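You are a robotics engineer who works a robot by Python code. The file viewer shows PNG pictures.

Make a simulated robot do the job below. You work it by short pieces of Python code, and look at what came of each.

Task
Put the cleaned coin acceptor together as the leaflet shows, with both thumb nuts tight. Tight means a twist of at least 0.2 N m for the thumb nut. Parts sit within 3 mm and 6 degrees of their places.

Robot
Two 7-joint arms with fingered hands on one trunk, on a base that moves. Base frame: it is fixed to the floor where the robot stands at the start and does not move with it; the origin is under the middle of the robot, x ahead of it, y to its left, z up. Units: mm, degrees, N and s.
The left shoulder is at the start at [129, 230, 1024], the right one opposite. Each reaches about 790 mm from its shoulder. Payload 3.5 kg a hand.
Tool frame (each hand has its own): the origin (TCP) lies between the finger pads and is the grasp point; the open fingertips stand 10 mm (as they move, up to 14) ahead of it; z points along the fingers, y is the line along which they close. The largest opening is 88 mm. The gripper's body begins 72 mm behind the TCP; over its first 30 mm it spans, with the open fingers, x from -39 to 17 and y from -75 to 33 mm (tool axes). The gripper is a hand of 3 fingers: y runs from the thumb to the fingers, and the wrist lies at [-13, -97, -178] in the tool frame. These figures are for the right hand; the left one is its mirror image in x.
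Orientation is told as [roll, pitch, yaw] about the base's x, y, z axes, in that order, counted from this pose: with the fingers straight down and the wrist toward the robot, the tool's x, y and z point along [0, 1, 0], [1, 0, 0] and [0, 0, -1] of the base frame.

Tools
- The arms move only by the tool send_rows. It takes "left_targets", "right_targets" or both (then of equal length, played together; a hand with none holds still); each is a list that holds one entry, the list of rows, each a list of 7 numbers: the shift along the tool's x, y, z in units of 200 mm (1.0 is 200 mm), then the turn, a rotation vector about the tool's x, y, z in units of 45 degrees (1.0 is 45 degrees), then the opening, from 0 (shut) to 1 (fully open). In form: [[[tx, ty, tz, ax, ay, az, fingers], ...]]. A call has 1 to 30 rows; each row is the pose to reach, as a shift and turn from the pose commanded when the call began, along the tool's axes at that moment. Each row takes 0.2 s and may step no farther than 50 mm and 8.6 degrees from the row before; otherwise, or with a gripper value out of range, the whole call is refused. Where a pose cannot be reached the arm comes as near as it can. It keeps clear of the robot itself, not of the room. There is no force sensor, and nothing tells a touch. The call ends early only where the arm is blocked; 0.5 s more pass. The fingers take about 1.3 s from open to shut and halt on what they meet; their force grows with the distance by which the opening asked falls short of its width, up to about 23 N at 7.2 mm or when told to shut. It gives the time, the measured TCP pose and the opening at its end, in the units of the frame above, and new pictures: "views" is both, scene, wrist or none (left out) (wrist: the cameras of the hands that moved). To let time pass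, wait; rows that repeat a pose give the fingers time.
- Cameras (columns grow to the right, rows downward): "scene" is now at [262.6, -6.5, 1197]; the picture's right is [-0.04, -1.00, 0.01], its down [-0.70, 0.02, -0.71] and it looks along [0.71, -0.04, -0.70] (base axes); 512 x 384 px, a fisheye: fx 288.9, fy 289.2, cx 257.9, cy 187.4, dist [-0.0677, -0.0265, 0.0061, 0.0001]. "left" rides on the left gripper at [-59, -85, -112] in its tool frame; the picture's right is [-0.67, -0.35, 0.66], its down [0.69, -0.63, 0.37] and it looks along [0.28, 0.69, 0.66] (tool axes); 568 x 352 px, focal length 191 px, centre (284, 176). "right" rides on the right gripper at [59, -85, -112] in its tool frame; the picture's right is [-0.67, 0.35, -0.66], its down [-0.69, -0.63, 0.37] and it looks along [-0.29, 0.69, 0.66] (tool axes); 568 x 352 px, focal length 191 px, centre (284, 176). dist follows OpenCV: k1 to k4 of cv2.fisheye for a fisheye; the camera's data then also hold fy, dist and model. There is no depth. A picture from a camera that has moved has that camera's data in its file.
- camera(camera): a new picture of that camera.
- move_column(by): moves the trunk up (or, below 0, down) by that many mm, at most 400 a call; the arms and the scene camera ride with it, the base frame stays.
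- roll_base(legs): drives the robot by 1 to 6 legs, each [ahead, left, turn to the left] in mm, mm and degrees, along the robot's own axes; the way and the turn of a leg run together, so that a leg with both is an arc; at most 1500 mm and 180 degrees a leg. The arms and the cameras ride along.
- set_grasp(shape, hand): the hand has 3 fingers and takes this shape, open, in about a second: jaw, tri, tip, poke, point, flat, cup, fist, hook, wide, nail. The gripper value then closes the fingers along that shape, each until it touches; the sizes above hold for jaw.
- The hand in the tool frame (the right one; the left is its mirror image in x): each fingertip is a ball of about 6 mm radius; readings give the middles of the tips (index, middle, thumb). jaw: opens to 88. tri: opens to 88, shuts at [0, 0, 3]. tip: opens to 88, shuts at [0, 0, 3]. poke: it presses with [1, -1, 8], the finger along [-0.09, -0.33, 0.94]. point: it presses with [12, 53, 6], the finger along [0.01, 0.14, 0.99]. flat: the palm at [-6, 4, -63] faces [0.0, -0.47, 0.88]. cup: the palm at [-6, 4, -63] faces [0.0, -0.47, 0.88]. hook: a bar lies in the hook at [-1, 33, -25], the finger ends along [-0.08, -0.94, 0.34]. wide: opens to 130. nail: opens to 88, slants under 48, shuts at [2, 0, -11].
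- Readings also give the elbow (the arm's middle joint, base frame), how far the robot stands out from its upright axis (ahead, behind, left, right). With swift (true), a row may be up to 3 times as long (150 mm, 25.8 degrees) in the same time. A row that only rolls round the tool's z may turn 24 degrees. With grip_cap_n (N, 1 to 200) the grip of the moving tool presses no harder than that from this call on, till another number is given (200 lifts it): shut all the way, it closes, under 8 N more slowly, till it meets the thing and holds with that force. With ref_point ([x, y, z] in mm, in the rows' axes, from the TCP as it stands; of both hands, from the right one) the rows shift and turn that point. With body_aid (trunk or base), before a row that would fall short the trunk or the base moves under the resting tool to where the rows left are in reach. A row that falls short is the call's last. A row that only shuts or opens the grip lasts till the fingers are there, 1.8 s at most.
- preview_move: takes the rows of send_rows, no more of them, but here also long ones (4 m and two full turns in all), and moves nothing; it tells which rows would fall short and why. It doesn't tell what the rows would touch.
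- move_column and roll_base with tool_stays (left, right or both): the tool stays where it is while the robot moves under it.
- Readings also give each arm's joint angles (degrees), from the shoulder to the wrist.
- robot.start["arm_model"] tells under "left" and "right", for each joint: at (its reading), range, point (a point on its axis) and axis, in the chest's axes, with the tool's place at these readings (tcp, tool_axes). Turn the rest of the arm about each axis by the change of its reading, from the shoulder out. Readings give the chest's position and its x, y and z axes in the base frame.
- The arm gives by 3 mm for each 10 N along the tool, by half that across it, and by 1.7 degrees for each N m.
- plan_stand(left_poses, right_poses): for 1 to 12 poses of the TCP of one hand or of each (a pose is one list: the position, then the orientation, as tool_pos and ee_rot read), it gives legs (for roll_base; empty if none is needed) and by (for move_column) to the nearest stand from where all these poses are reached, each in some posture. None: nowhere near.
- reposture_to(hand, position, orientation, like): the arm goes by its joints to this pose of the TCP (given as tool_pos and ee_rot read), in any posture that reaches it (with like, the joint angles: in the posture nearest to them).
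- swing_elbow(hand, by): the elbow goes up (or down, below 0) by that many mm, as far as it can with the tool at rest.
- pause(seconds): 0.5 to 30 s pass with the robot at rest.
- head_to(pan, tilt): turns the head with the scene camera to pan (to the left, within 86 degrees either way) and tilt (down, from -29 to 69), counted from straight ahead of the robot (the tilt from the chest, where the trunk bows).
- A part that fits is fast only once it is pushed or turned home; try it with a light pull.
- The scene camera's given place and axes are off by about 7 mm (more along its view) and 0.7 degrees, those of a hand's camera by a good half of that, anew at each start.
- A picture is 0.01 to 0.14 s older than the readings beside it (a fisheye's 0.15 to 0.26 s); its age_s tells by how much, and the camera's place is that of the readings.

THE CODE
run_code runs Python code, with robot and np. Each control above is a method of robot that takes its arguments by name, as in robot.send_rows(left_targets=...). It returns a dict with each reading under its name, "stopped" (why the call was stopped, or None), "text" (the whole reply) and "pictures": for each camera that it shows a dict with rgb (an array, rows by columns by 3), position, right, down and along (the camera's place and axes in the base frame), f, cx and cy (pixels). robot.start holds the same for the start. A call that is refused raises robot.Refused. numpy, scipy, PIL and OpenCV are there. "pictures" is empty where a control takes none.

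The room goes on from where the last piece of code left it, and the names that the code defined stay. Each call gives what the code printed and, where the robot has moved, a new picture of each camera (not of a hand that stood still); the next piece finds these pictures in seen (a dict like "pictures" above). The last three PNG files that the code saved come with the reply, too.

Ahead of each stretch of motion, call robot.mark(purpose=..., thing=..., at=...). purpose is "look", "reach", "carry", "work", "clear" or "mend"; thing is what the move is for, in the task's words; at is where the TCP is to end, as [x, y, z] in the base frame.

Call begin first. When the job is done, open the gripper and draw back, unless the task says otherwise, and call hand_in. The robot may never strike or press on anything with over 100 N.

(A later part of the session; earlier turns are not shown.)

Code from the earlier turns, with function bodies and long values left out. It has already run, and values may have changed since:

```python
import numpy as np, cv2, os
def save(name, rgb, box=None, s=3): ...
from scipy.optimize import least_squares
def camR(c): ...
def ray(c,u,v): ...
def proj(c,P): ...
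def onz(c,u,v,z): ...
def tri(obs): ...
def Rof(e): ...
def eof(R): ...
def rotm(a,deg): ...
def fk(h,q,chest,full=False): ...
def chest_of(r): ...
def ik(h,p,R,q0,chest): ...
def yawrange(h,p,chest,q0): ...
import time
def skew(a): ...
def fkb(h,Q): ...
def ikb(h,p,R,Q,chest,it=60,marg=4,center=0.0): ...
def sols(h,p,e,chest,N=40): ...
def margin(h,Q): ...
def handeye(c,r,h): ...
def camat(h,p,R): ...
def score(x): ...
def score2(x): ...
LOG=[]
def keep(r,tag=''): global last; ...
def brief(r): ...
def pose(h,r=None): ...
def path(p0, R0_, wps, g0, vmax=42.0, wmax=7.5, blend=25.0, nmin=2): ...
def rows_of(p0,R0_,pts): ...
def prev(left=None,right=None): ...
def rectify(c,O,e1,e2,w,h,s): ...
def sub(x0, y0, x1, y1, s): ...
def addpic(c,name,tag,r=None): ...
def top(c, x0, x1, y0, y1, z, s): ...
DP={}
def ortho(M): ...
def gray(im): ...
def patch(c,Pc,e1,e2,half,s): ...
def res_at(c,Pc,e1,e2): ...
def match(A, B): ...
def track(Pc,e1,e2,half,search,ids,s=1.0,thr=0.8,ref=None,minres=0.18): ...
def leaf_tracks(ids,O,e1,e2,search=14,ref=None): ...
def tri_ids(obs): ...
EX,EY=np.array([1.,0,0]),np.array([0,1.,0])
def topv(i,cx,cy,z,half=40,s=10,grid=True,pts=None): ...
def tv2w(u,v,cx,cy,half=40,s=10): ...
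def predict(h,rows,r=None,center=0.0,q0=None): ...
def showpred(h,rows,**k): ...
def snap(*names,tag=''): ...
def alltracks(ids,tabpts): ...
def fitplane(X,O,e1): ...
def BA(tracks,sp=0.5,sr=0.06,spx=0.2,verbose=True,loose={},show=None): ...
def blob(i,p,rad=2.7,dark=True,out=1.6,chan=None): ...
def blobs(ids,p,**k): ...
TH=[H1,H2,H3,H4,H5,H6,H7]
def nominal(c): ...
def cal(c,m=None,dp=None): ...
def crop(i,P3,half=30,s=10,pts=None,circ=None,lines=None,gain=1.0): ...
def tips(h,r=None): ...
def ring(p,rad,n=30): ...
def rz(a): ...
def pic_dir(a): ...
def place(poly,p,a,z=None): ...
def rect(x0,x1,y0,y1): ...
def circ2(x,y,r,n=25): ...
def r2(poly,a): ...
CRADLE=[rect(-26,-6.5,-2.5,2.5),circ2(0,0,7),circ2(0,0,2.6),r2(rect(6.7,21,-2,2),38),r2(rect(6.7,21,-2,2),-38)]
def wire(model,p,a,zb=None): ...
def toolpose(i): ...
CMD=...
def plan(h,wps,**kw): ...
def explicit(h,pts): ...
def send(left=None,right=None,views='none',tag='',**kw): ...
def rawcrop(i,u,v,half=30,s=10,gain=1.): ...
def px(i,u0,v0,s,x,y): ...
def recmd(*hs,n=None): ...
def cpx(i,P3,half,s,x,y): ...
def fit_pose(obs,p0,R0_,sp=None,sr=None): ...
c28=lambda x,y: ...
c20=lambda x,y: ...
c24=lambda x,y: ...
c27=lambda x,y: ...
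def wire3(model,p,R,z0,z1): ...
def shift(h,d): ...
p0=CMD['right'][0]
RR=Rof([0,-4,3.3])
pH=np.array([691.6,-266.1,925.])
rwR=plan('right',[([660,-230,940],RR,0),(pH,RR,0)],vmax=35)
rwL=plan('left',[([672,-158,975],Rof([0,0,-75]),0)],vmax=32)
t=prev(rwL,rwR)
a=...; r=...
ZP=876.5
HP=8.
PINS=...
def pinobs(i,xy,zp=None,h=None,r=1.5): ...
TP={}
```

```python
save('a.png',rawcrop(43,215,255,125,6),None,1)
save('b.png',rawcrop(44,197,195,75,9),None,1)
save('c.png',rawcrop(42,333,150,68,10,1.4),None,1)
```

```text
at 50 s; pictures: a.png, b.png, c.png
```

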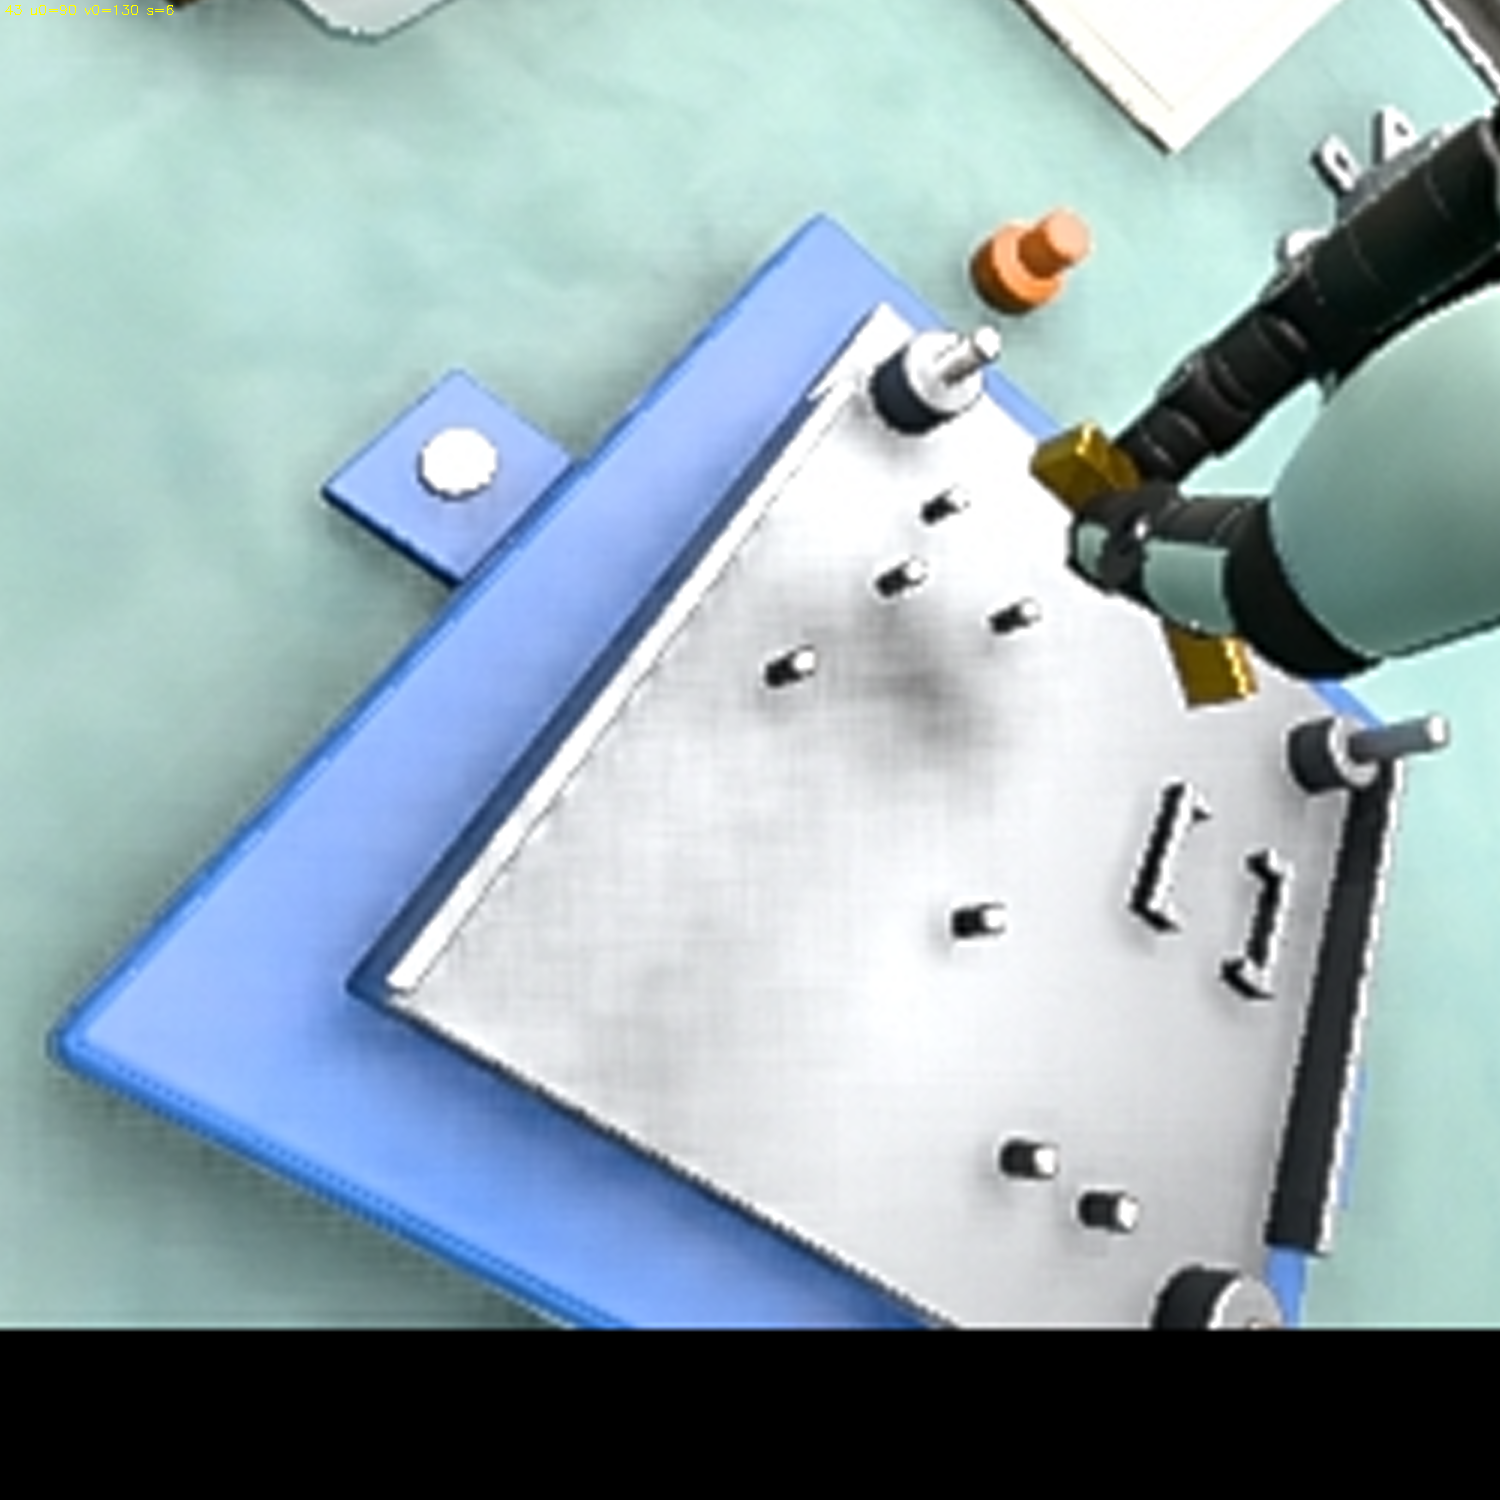

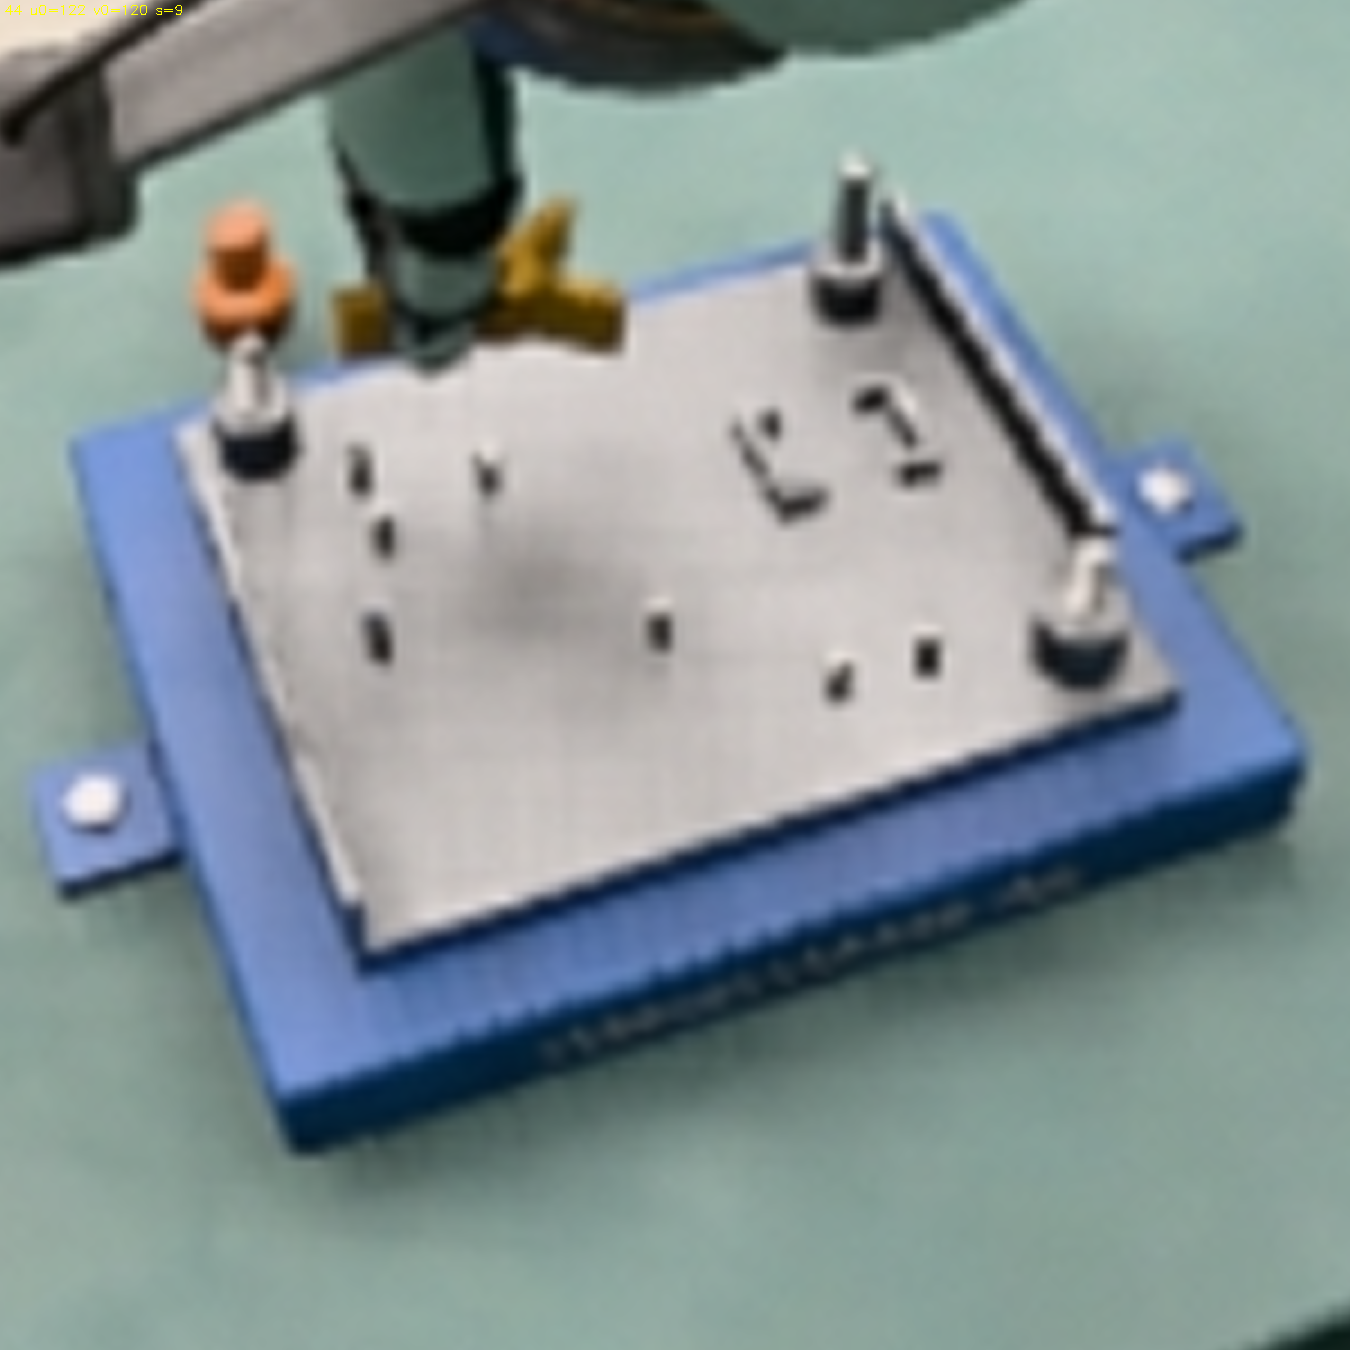

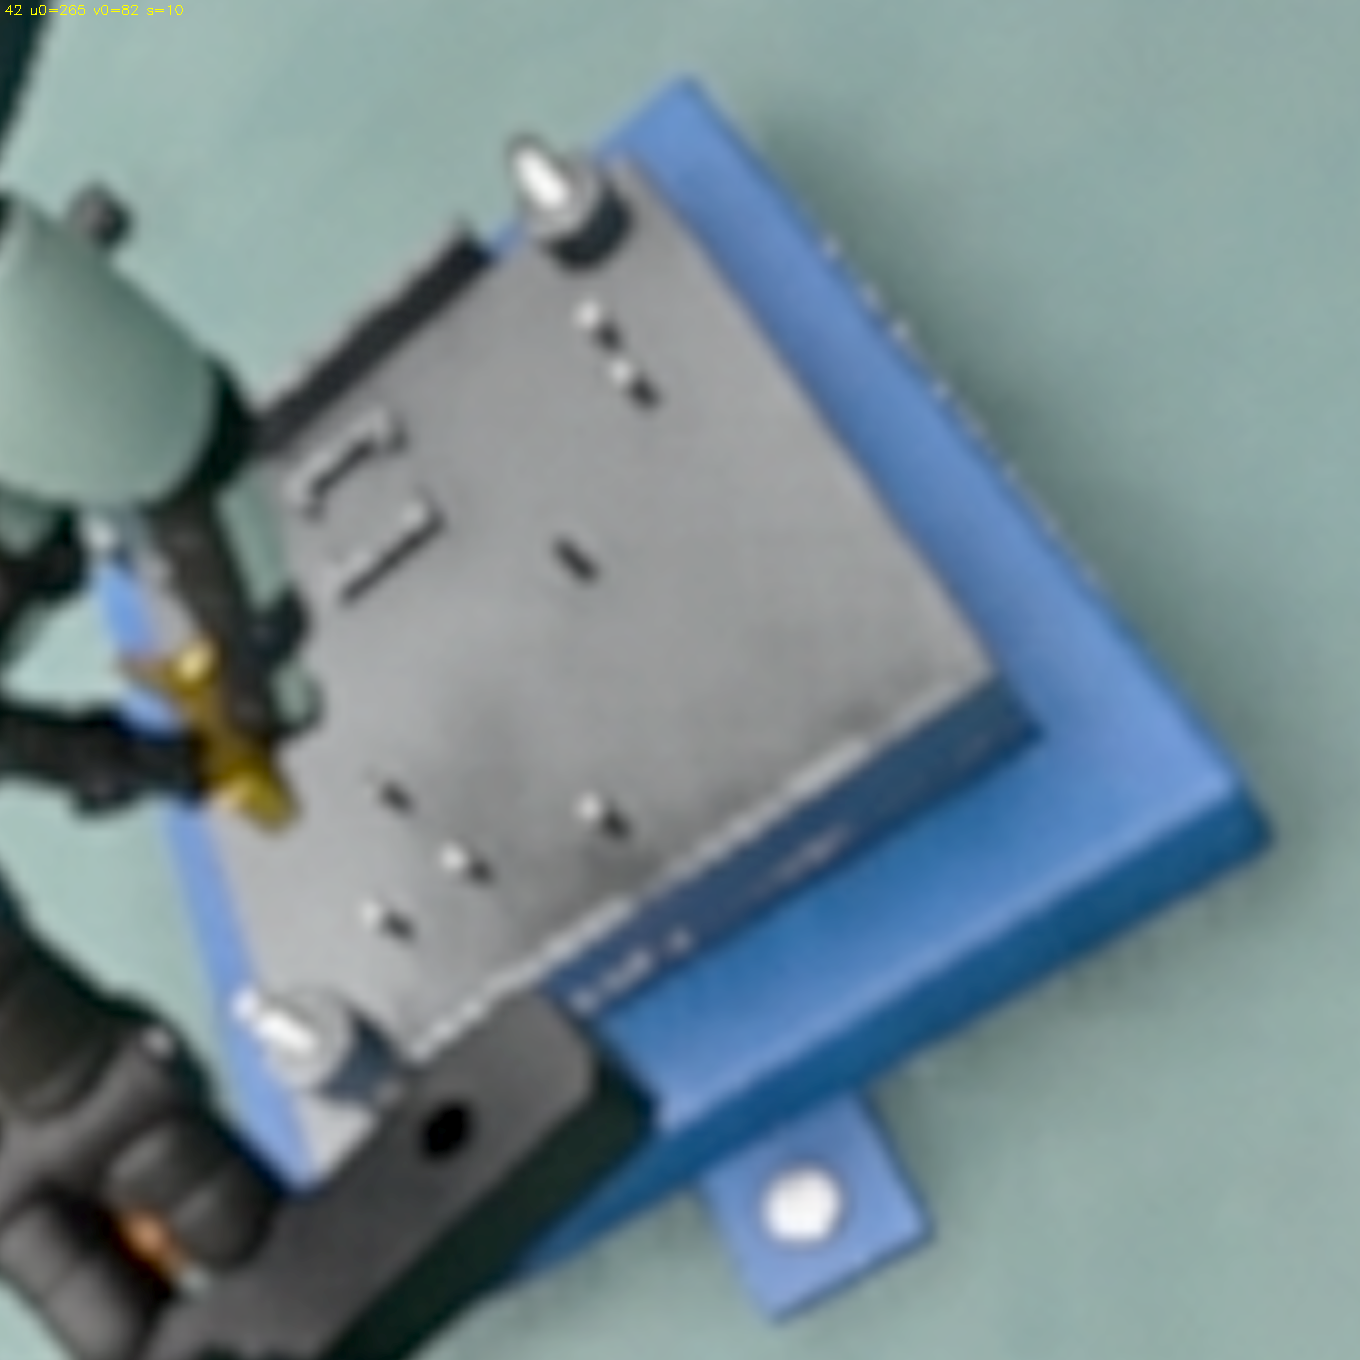

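```python
def mk(i,u0,v0,s): return lambda x,y:(i,u0+x/s,v0+y/s)
a43=mk(43,186,184,9); b43=mk(43,90,130,6); a42=mk(42,265,82,10); a44=mk(44,122,120,9); a24=mk(24,283,248,13); a25=mk(25,138,123,11)
BP=dict(sA=[a43(572,263),a42(372,912),a24(658,345)],sB=[a43(507,368),a42(454,858),a24(608,445)],piv=[a43(680,431),a24(727,557)],rL=[a43(343,503),a42(590,806),a24(487,541)],
 rR=[a43(628,890),a24(655,1033)],gL=[a43(705,1253),a42(622,372)],gR=[a43(826,1330),a42(588,316)],
 long=[a43(1292,609),a24(1308,1005),a44(854,165),a25(900,165)],stL=[a43(614,28),a42(247,1003),a24(757,128),a44(250,350),a25(156,380)],stR=[a44(1094,555),a25(1188,622),a42(527,150)],
 bFL=[b43(78,1035),a42(1232,780),a44(280,1100),a25(203,1292)],bFR=[a42(688,74),a44(1306,752)],bBL=[b43(822,212),a44(70,442)],pBL=[b43(886,303),a44(176,432),a25(68,487)],pFR=[a42(620,155),a44(1178,688),a25(1297,790)])
ids=[0,1,2,6,7,8,9,10,11,12,13,14,15,16,20,24,25,28,42,43,44]
TA,TB=alltracks(ids,[((659.7,-201.7,857.7),7)]); print([[o[0] for o in t] for t in TB])
lo={i:2 for i in range(len(LOG)) if LOG[i]['name']=='scene'}
TH[0]=TH[0][:8]
X=BA(TA+TB+TH+list(BP.values()),loose=lo,sp=0.8,show=24)
BX=dict(zip(BP,X[-len(BP):]))
for k in BP: print(k,BX[k],np.round([np.linalg.norm(e) for e in tri_ids(BP[k])[1]],1))
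print(X[len(TA):len(TA)+8])
for i in(42,43): p,R=toolpose(i); print(p,eof(R),p-CMD[LOG[i]['name']][0])
```

```text
[[43, 42, 44, 25, 24, 2, 7, 0, 1]]
scene [ 3.07 -4.14 11.74 -0.12 -0.18 -0.36 -0.58] +- [0.9  1.41 1.25 0.1  0.09 0.07 0.34]
left [ 2.46 -0.67  5.45 -0.15  0.1  -0.06 -0.45] +- [1.27 0.98 1.36 0.11 0.12 0.07 0.53]
right [ -1.99  -2.02 -10.69  -0.01  -0.32   0.27   0.32] +- [1.17 0.82 1.22 0.08 0.09 0.06 0.48]
24 right 21 med 0.05 max 0.30 [ 0.01  0.11 -0.51 -0.   -0.    0.02]
25 scene 7 med 0.23 max 0.98 [ 0.36 -0.09  0.5   0.03 -0.01  0.03]
28 right 7 med 0.05 max 0.10 [-0.04  0.34  0.61 -0.02 -0.02  0.01]
42 left 12 med 0.26 max 0.82 [-0.13  0.02 -0.26  0.02 -0.01  0.04]
43 right 16 med 0.07 max 0.38 [-1.13 -0.48 -0.2   0.01 -0.05 -0.01]
44 scene 16 med 0.14 max 0.65 [ 0.15 -0.25 -0.26  0.03 -0.01 -0.02]
sA [ 695.28 -258.    885.55] [0.1 0.  0. ]
sB [ 680.57 -258.31  886.04] [0.  0.2 0.4]
piv [ 688.9  -278.16  886.1 ] [0.1 0.1]
rL [ 659.47 -252.48  886.23] [0.1 0.1 0.1]
rR [ 649.58 -295.41  886.5 ] [0.2 0.2]
gL [ 631.18 -318.53  884.88] [0.3 0.1]
gR [ 632.34 -334.18  884.29] [0.1 0. ]
long [ 712.66 -348.27  909.12] [0.  0.2 0.4 0.2]
stL [ 709.6  -242.99  900.31] [0.5 0.6 0.4 0.4 0.1]
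stR [ 627.23 -355.29  900.9 ] [0.3 0.9 0.7]
bFL [ 594.96 -220.19  867.66] [0.9 0.4 0.4 0.1]
bFR [ 603.85 -385.83  869.58] [0.2 0.2]
bBL [ 735.43 -210.94  864.87] [0.1 0.1]
pBL [ 726.35 -230.22  869.84] [0.4 0.1 0.2]
pFR [ 617.66 -369.17  876.87] [0.4 0.4 0.1]
[[ 658.77 -200.85  857.04]
 [ 520.55  303.2   860.34]
 [ 564.1   295.67  860.44]
 [ 577.5   188.21  860.47]
 [ 527.2   428.11  859.71]
 [ 540.62  401.42  859.59]
 [ 532.61  476.9   861.83]
 [ 518.15  480.57  861.8 ]]
[ 671.49 -160.52  975.17] [ -0.15   0.17 -75.28] [-0.51 -2.52  0.17]
[ 692.29 -268.29  922.83] [ 0.3  -3.94  3.26] [ 0.69 -2.19 -2.17]
at 50 s; pictures: none, as the robot has not moved
```

```python
c44=lambda x,y:cpx(44,[692,-272,905],30,12,x,y)
c44=mk(44,141,130,12); c42=mk(42,259,126,12)
oN=r2(np.array([[21,-2.],[21,2]]),-38); oF=r2(np.array([[21,-2.],[21,2]]),38)
CRADLE[0]=rect(-26,-6.4,-2.9,2.9)
obs=[((-26,2.9,5),a43(772,150)),((-26,-2.9,5),a43(753,192)),((-26,-2.9,-5),a43(683,213)),((-26,2.9,-5),a43(699,176)),
     ((*oN[0],-5),a43(918,575)),((*oN[0],5),a43(1000,562)),((*oN[1],5),a43(1021,548)),
     ((-26,2.9,5),c44(218,268)),((-26,-2.9,-5),c44(226,356)),((*oN[1],5),c44(603,283)),((*oN[0],-5),c44(592,352)),((*oF.mean(0),5),c44(524,148))]
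R_=np.array([pic_dir(3),rz(3)@EX,[0,0,1]]).T
pc,Rc=fit_pose(obs,np.array([692,-280,915.]),R_); print(pc,Rc,'yaw',np.degrees(np.arctan2(Rc[0,0],-Rc[1,0])),'droop',np.degrees(np.arcsin(-Rc[2,0])),'roll',np.degrees(np.arcsin(Rc[2,1])))
W=wire3(CRADLE,pc,Rc,-5,5)
save('a.png',np.vstack([np.hstack([crop(43,pc,36,10,gain=1.3,lines=W),crop(44,pc,24,15,gain=1.3,lines=W)]),np.hstack([crop(42,pc,24,15,gain=1.5,lines=W),crop(43,BX['piv'],36,10,lines=[ring(BX[k],1.6) for k in('sA','sB','piv','rL')]+[(ring(BX[k]-[0,0,8],1.6),(0,255,255)) for k in('sA','sB','piv','rL')])])]),None,1)
p,R=toolpose(43); print(R.T@(pc-p))
```

```text
rms 0.43
[ 692.62 -281.16  915.8 ] [[ 0.12  0.99 -0.  ]
 [-0.99  0.12 -0.12]
 [-0.12  0.01  0.99]] yaw 6.858362234308252 droop 6.768677677460763 roll 0.8563934610806679
[-12.9   -0.88   6.92]
at 50 s; pictures: a.png
```

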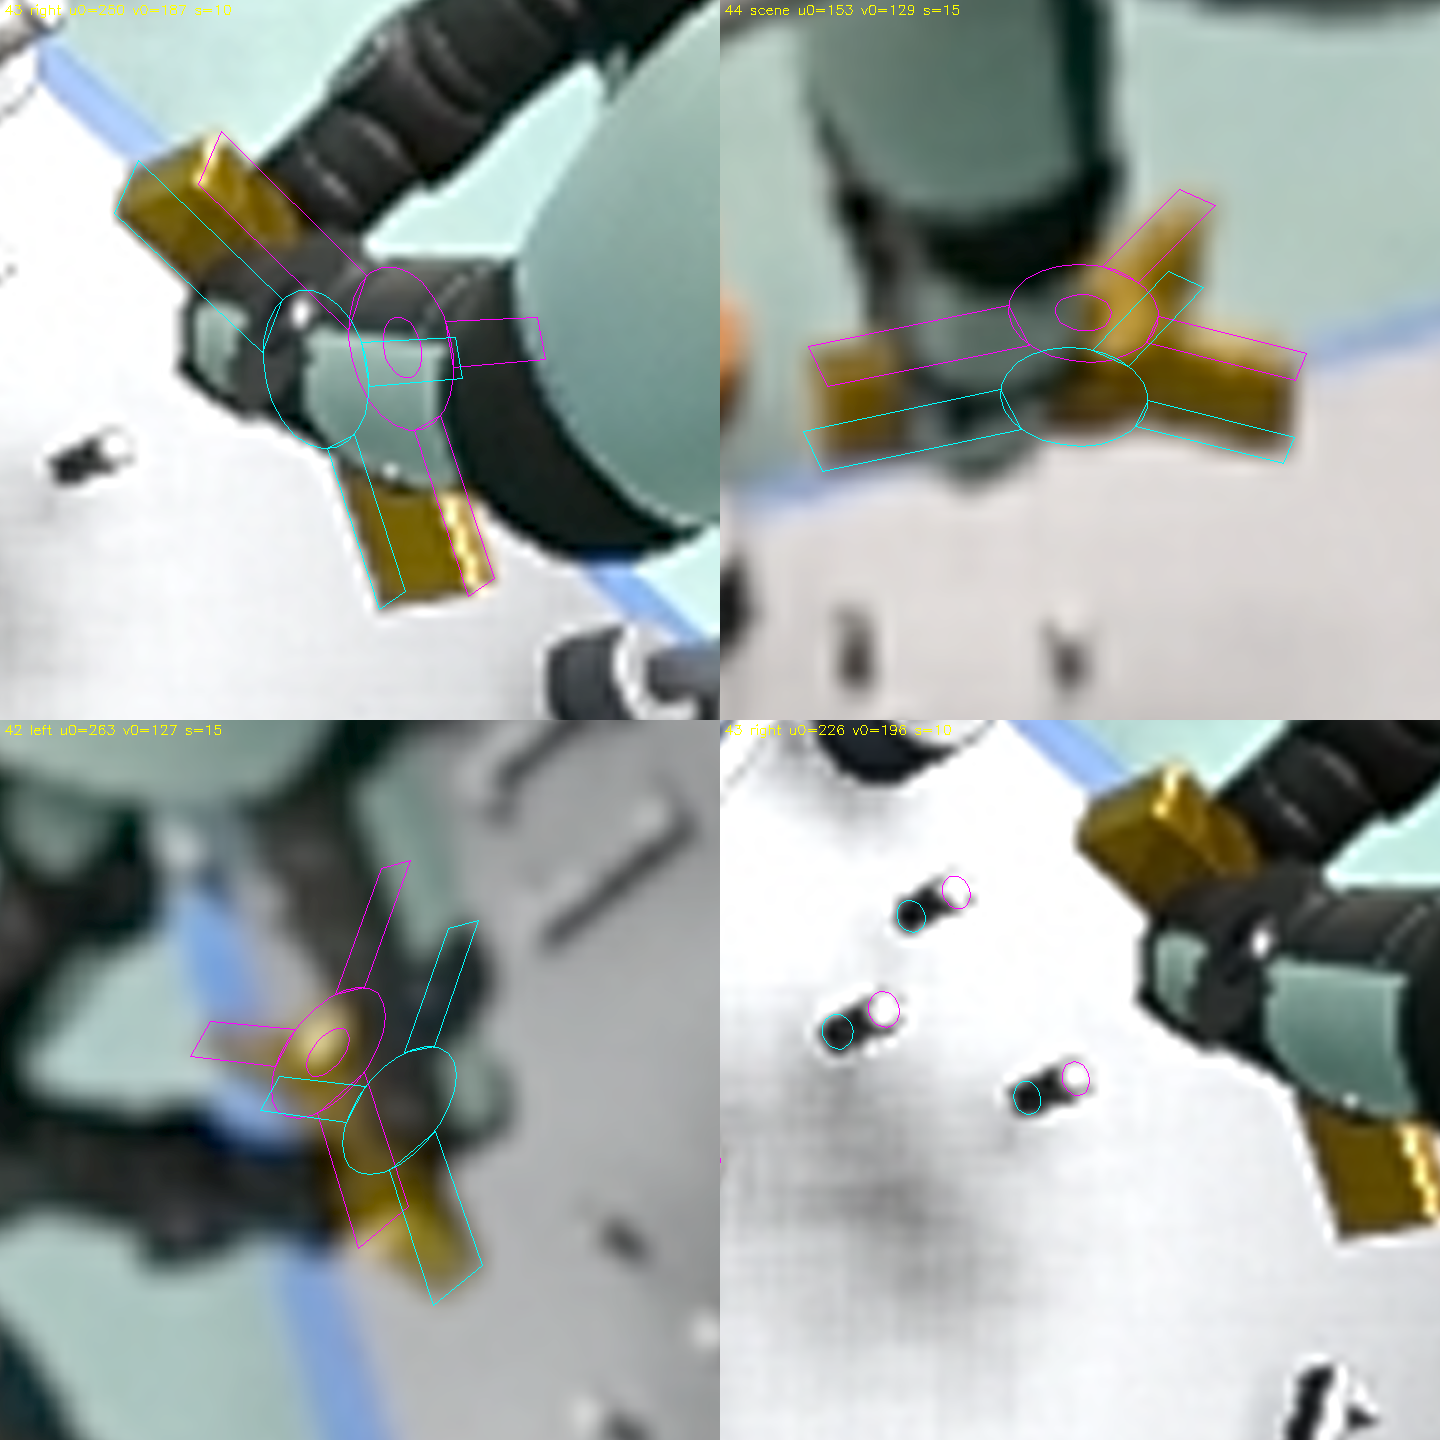

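```python
for i in(42,43):
    p,R=toolpose(i); h=LOG[i]['name']; CMD[h]=(p,CMD[h][1])
def carry(h,pt_now,pt_goal,dR=np.eye(3)):
    p,R=CMD[h]; return np.asarray(pt_goal)+dR@(p-np.asarray(pt_now)),dR@R
hb=pc-5*Rc[:,2]
dR=rz(-3.8)@rotm([1,0,0],-6)
pT,RT=carry('right',hb,BX['piv']+[0,0,2.0],dR); print(pT,eof(RT))
r=send(right=plan('right',[(pT+[0,0,6],RT,0),(pT,RT,0,6)],vmax=12,blend=8)); time.sleep(0.2); a=snap('left','right','scene')
Rc2=dR@Rc; pc2=BX['piv']+[0,0,2.0]+5*Rc2[:,2]
def pinsw(keys=('sA','sB','piv','rL','rR','gL','gR'),r=1.6): return [(ring(BX[k],r),(255,0,0)) for k in keys]+[(ring(BX[k]-[0,0,8],r),(0,255,0)) for k in keys]
W=wire3(CRADLE,pc2,Rc2,-5,5)+pinsw()
save('a.png',np.vstack([np.hstack([crop(a[1],pc2,36,10,gain=1.3,lines=W),crop(a[2],pc2,24,15,gain=1.3,lines=W)]),np.hstack([crop(a[0],pc2,24,15,gain=1.5,lines=W),crop(a[2],pc2,24,15,gain=1.3)])]),None,1)
```

```text
[ 689.46 -264.71  898.75] [-6.   -3.63 -0.1 ]
t 50.8 stopped None chest [214.2, -164.7, 1002.1]
  right cmd [ 689.5 -264.7  898.7] [-6.  -3.6 -0.1] read-cmd [ 0.1 -1.3  2.7] [ 0.1  -0.07  0.01] gap 5.0 elb [529.2, -541.1, 1079.8] 
    q [113.6, 60.7, -74.9, 121.4, 98.5, -110.0, 120.7] tips [[0.8, 4.3, 3.3], [-8.0, -2.2, -48.6], [0.7, -8.8, 1.7]]
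snap {'left': 45, 'right': 46, 'scene': 47}
at 51 s; pictures: scene, right, a.png
```

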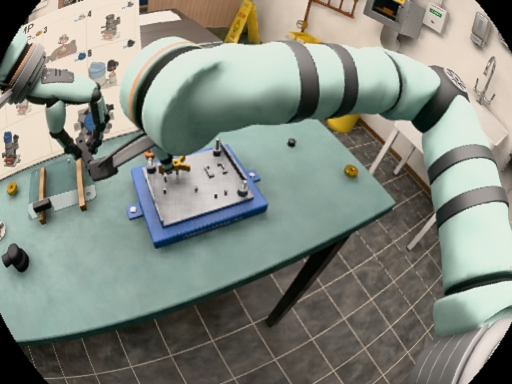

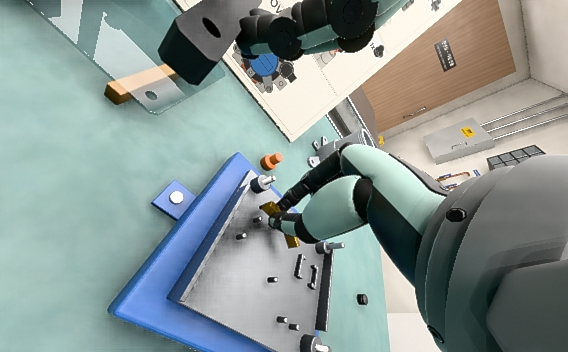

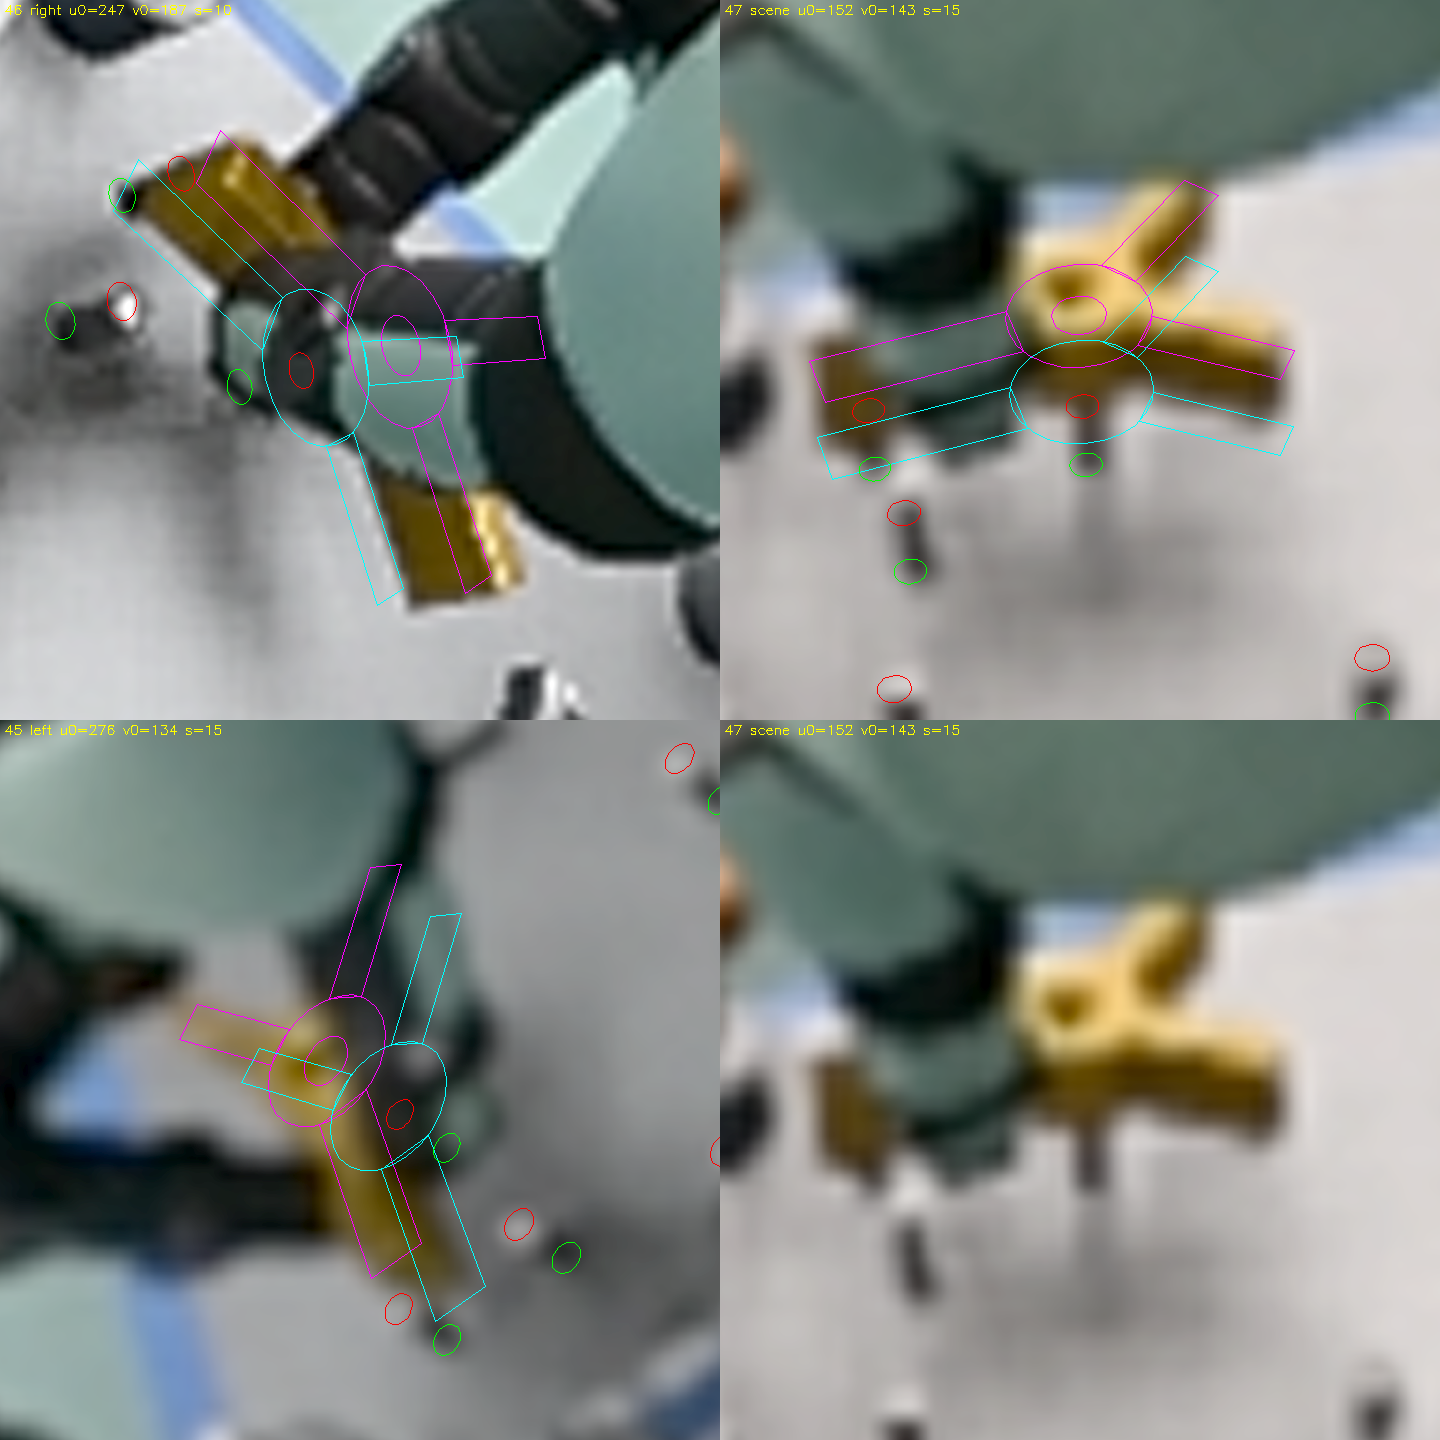

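```python
LM={k:(BX[k]-[0,0,4],6.) for k in('sA','sB','piv','rL','rR','gL','gR')}
LM.update(tabL=(np.array([658.8,-200.85,857.]),7.),tabR=(np.array([670.,-391,857.]),7.),bFL=(BX['bFL'],8.),bFR=(BX['bFR'],8.),pFR=(BX['pFR'],5.),
  long=(BX['long']-[0,0,2],5.),stL=(BX['stL']-[0,0,12],10.),stR=(BX['stR']-[0,0,12],10.),brL=(np.array([679,-324.,881]),13.),brR=(np.array([680,-346.,881]),13.),
  bBL=(np.array([732.5,-212,868.]),7.),pFL=(np.array([609,-236.,877]),8.),knob=(np.array([758,-243.,865]),12.))
def localize(i,refs,lm=None,thr=0.8,search=5,skip=(),verbose=True):
    lm=lm or LM
    for rep in range(2):
        c=cal(i); obs=[]
        for k,(P_,hf) in lm.items():
            if k in skip: continue
            best=None
            for j in refs:
                cj=cal(j); s=3.
                A=patch(cj,P_,EX,EY,hf,s); B=patch(c,P_,EX,EY,hf+(search if rep==0 else 2),s)
                if A is None or B is None: continue
                sg=0.35*s/min(res_at(c,P_,EX,EY)[1],res_at(cj,P_,EX,EY)[1])
                m=match(cv2.GaussianBlur(A,(0,0),sg),cv2.GaussianBlur(B,(0,0),sg))
                if m and m[1]>thr and(best is None or m[1]>best[1]): best=m
            if best: obs.append((k,P_,proj(c,P_+np.r_[best[0]/3.,0])[0]))
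        if len(obs)<2: print(i,'not localized'); return
        PP_=np.array([o[1] for o in obs]); UV=np.array([o[2] for o in obs]); sp=1.5
        def f(d):
            e=(proj(cal(i,None,d),PP_)-UV)/0.2; n=np.linalg.norm(e,axis=1,keepdims=True); e=e*np.sqrt(2*np.log1p(n**2/2))/np.maximum(n,1e-9)
            return np.r_[e.ravel(),d[:3]/sp,d[3:]/0.07]
        d0=least_squares(lambda d:np.r_[(proj(cal(i,None,d),PP_)-UV).ravel()/0.3,d[:3]/sp,d[3:]/0.07],DP.get(i,np.zeros(6)),loss='soft_l1').x
        DP[i]=least_squares(f,d0).x
    e=np.linalg.norm(proj(cal(i),PP_)-UV,axis=1)
    if verbose:
        print(i,LOG[i]['name'],'dp',DP[i],{o[0]:round(float(x),1) for o,x in zip(obs,e)})
        if LOG[i]['name']!='scene':
            p,R=toolpose(i); h=LOG[i]['name']; print('   tool',p,eof(R),'tool-cmd',p-CMD[h][0])
localize(45,[42]); localize(46,[43,24]); localize(47,[44,25])
# the cradle keeps its place in the hand: check with the hand camera
for (u,v,hf) in((269,207,6),(294,243,6)):
    print(match(LOG[43]['rgb'][v-hf:v+hf,u-hf:u+hf].astype(np.float32),LOG[46]['rgb'][v-hf-4:v+hf+4,u-hf-4:u+hf+4].astype(np.float32)))
p3,R3=toolpose(43); p6,R6=toolpose(46)
pc2=p6+R6@R3.T@(pc-p3); Rc2=R6@R3.T@Rc
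c46=mk(46,247,187,10); c47=mk(47,152-48,143,15)
obs=[((-26,2.9,5),c46(248,133)),((-26,-2.9,-5),c46(146,207)),((*oN[0],-5),c46(410,609)),((*oN[0],5),c46(501,595)),((*oN[1],5),c46(524,581)),
     ((0,0,5),c47(1067,287)),((-26,2.9,5),c47(810,340)),((*oN[1],5),c47(1286,318)),((*oN[0],-5),c47(1272,422))]
print(pc2); pc2,Rc2=fit_pose(obs,pc2,Rc2,sp=1.5,sr=4); print(pc2,'yaw',np.degrees(np.arctan2(Rc2[0,0],-Rc2[1,0])),'droop',np.degrees(np.arcsin(-Rc2[2,0])),'roll',np.degrees(np.arcsin(Rc2[2,1])),'bottom-pin',pc2-5*Rc2[:,2]-BX['piv'])
W=wire3(CRADLE,pc2,Rc2,-5,5)+pinsw()
save('a.png',np.vstack([np.hstack([crop(a[1],pc2,36,10,gain=1.3,lines=W),crop(a[2],pc2,24,15,gain=1.3,lines=W)]),np.hstack([crop(a[0],pc2,24,15,gain=1.5,lines=W),crop(a[0],pc2,24,15,gain=1.5)])]),None,1)
```

```text
45 left dp [-0.17 -0.1   0.08  0.01  0.01 -0.01] {'sB': 0.2, 'rL': 0.2, 'gL': 0.1, 'gR': 0.1, 'tabL': 0.0, 'bFL': 0.2, 'stL': 0.1, 'stR': 0.1, 'bBL': 0.4, 'pFL': 0.3, 'knob': 0.2}
   tool [ 671.69 -160.98  975.36] [ -0.08   0.14 -75.23] tool-cmd [ 0.2  -0.46  0.19]
46 right dp [-0.64 -0.29  1.    0.03 -0.05  0.  ] {'rR': 0.3, 'tabL': 0.5, 'bFL': 0.1, 'long': 0.2, 'stL': 0.2, 'brL': 0.3, 'brR': 0.3, 'bBL': 0.0, 'knob': 1.5}
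   tool [ 690.33 -265.56  900.26] [-5.88 -3.62 -0.04] tool-cmd [ 0.87 -0.85  1.51]
47 scene dp [-0.3  -0.12 -0.63  0.01 -0.02  0.  ] {'sB': 0.8, 'rL': 0.2, 'rR': 0.7, 'gL': 0.1, 'gR': 0.3, 'tabL': 0.1, 'tabR': 0.5, 'bFL': 0.1, 'bFR': 0.1, 'pFR': 0.3, 'long': 0.1, 'stL': 0.2, 'stR': 0.3, 'brL': 0.1, 'brR': 0.1, 'bBL': 0.2, 'pFL': 0.1, 'knob': 0.4}
(array([-0.14, -0.06]), np.float32(0.89880836))
(array([0.03, 0.2 ]), np.float32(0.9614768))
[ 689.79 -279.1   894.65]
rms 0.4
[ 688.18 -277.18  897.45] yaw 4.589846561322429 droop 0.7484282491602625 roll 3.2091320467299176 bottom-pin [-0.45  1.07  6.36]
at 51 s; pictures: a.png
```

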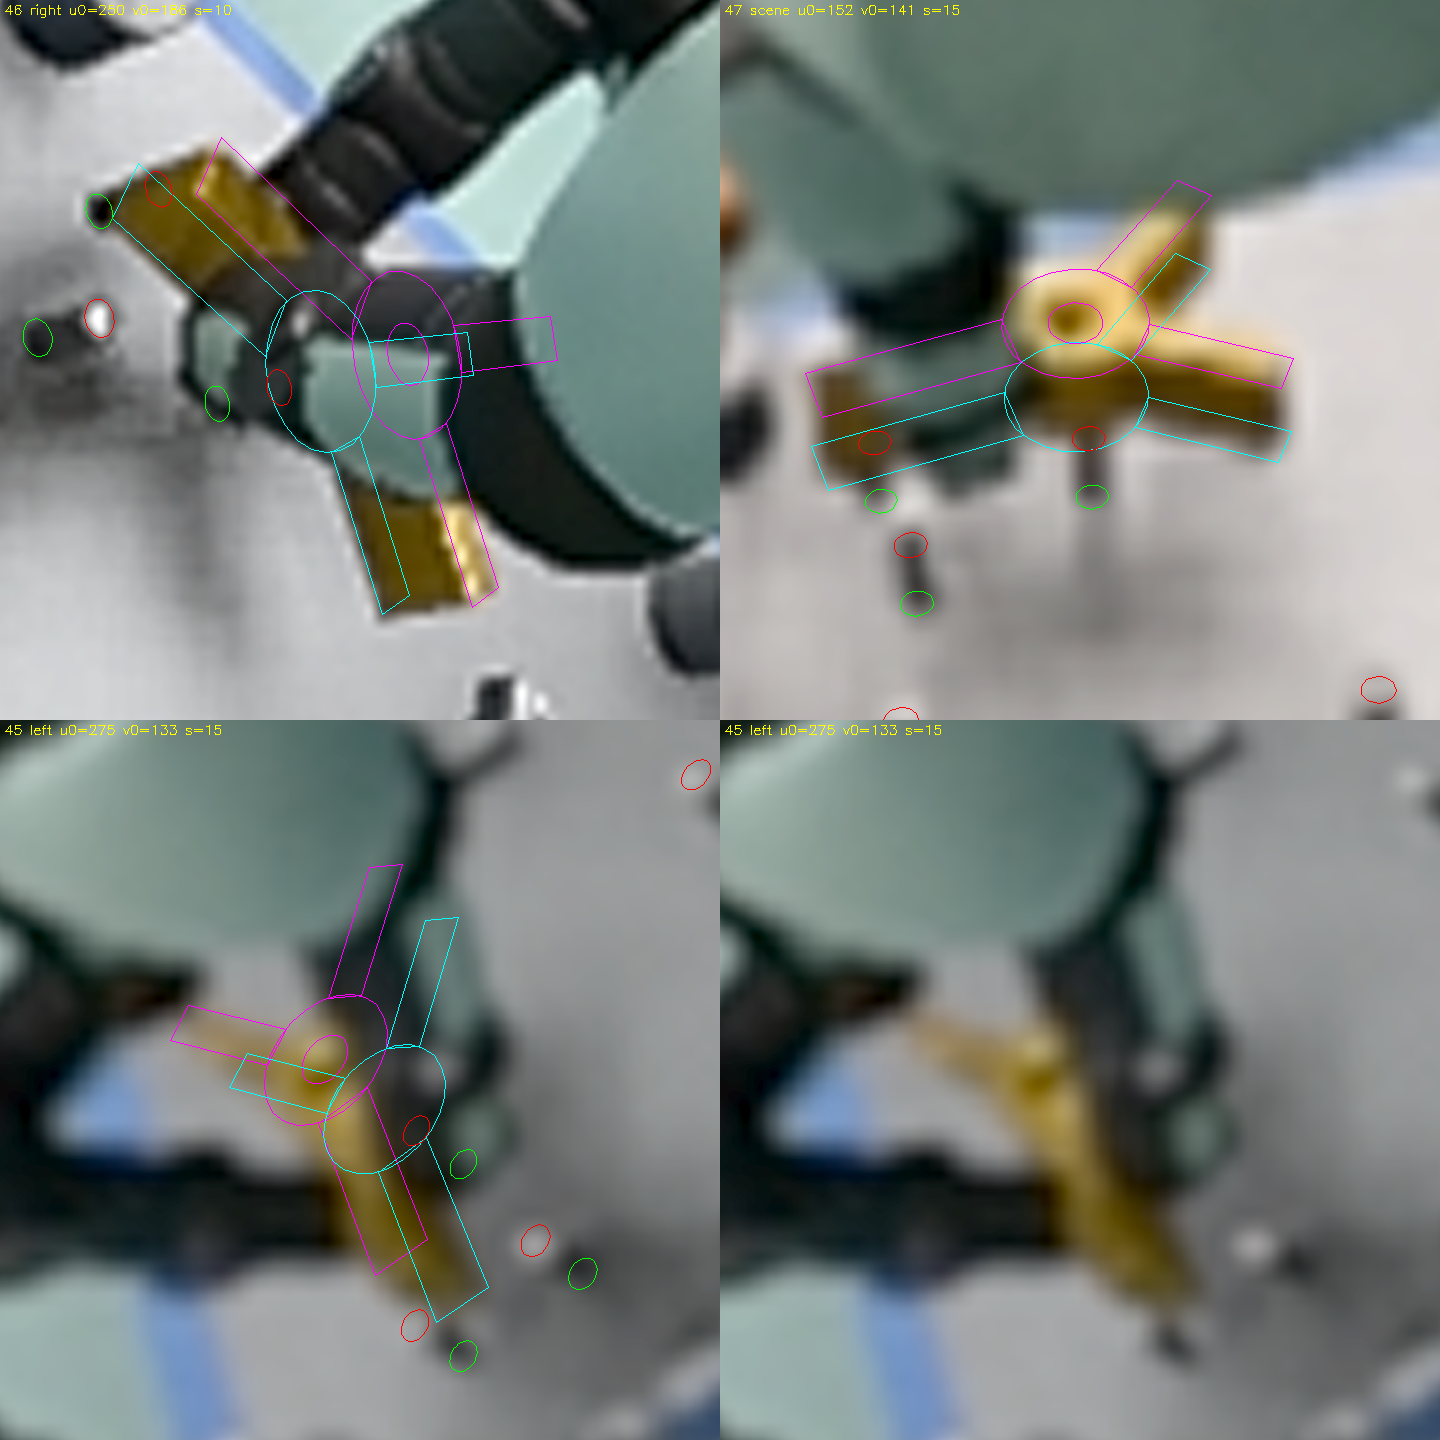

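```python
p0,RT=CMD['right']; RT=rz(-0.8)@RT
r=send(right=explicit('right',[(p0+[-0.4,0,-z],RT,0) for z in (3,6,9)])); time.sleep(0.2); a=snap('left','right','scene')
localize(a[0],[45]); localize(a[1],[46]); localize(a[2],[44,47])
for (u,v,hf) in((269,207,6),(294,243,6)):
    print(match(LOG[46]['rgb'][v-hf:v+hf,u-hf:u+hf].astype(np.float32),LOG[a[1]]['rgb'][v-hf-4:v+hf+4,u-hf-4:u+hf+4].astype(np.float32)))
pc3=BX['piv']+[0,0,0.8]; Rc3=np.array([pic_dir(3.5),rz(3.5)@EX,[0,0,1]]).T
W=wire3(CRADLE,pc3,Rc3,-5,5)+pinsw()
save('a.png',np.vstack([np.hstack([crop(a[1],pc3,36,10,gain=1.3,lines=W),crop(a[2],pc3,24,15,gain=1.3,lines=W)]),np.hstack([crop(a[0],pc3,24,15,gain=1.5,lines=W),crop(a[2],pc3,24,15,gain=1.3)])]),None,1)
```

```text
t 51.7 stopped None chest [214.3, -164.5, 1002.1]
  right cmd [ 689.1 -264.7  889.7] [-6.  -3.6 -0.9] read-cmd [-0.5 -2.2  0.6] [0.1  0.03 0.31] gap 5.0 elb [529.3, -541.0, 1076.1] 
    q [112.9, 60.4, -75.7, 122.1, 97.3, -110.0, 122.3] tips [[2.2, 4.8, 3.1], [-8.0, -2.2, -48.6], [-0.7, -9.0, 2.0]]
snap {'left': 48, 'right': 49, 'scene': 50}
48 left dp [-0.14 -0.11  0.12  0.   -0.   -0.  ] {'sA': 0.9, 'rL': 0.1, 'rR': 0.1, 'gL': 0.2, 'gR': 0.6, 'tabL': 0.1, 'bFL': 0.1, 'stL': 0.0, 'stR': 0.1, 'brR': 0.8, 'bBL': 0.1, 'pFL': 0.1, 'knob': 0.1}
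   tool [ 671.8  -160.91  975.25] [ -0.08   0.13 -75.24] tool-cmd [ 0.31 -0.39  0.08]
49 right dp [-0.67 -1.23 -1.03  0.03  0.03  0.02] {'rL': 0.2, 'rR': 0.2, 'gL': 0.2, 'gR': 0.3, 'tabL': 0.1, 'bFL': 0.8, 'long': 0.1, 'stL': 0.1, 'brL': 0.1, 'brR': 0.1, 'pFL': 0.2, 'knob': 0.3}
   tool [ 688.41 -265.02  890.86] [-5.89 -3.66 -0.59] tool-cmd [-0.64 -0.31  1.11]
50 scene dp [-0.2  -0.19 -0.8   0.   -0.    0.  ] {'rL': 0.2, 'rR': 0.2, 'gL': 0.2, 'gR': 0.1, 'tabL': 0.0, 'tabR': 0.2, 'bFL': 0.1, 'bFR': 0.1, 'pFR': 0.0, 'stL': 0.2, 'stR': 0.1, 'brL': 0.0, 'brR': 0.1, 'pFL': 0.1}
(array([ 0.34, -0.46]), np.float32(0.754429))
(array([ 1.04, -1.06]), np.float32(0.76593834))
at 52 s; pictures: scene, right, a.png
```

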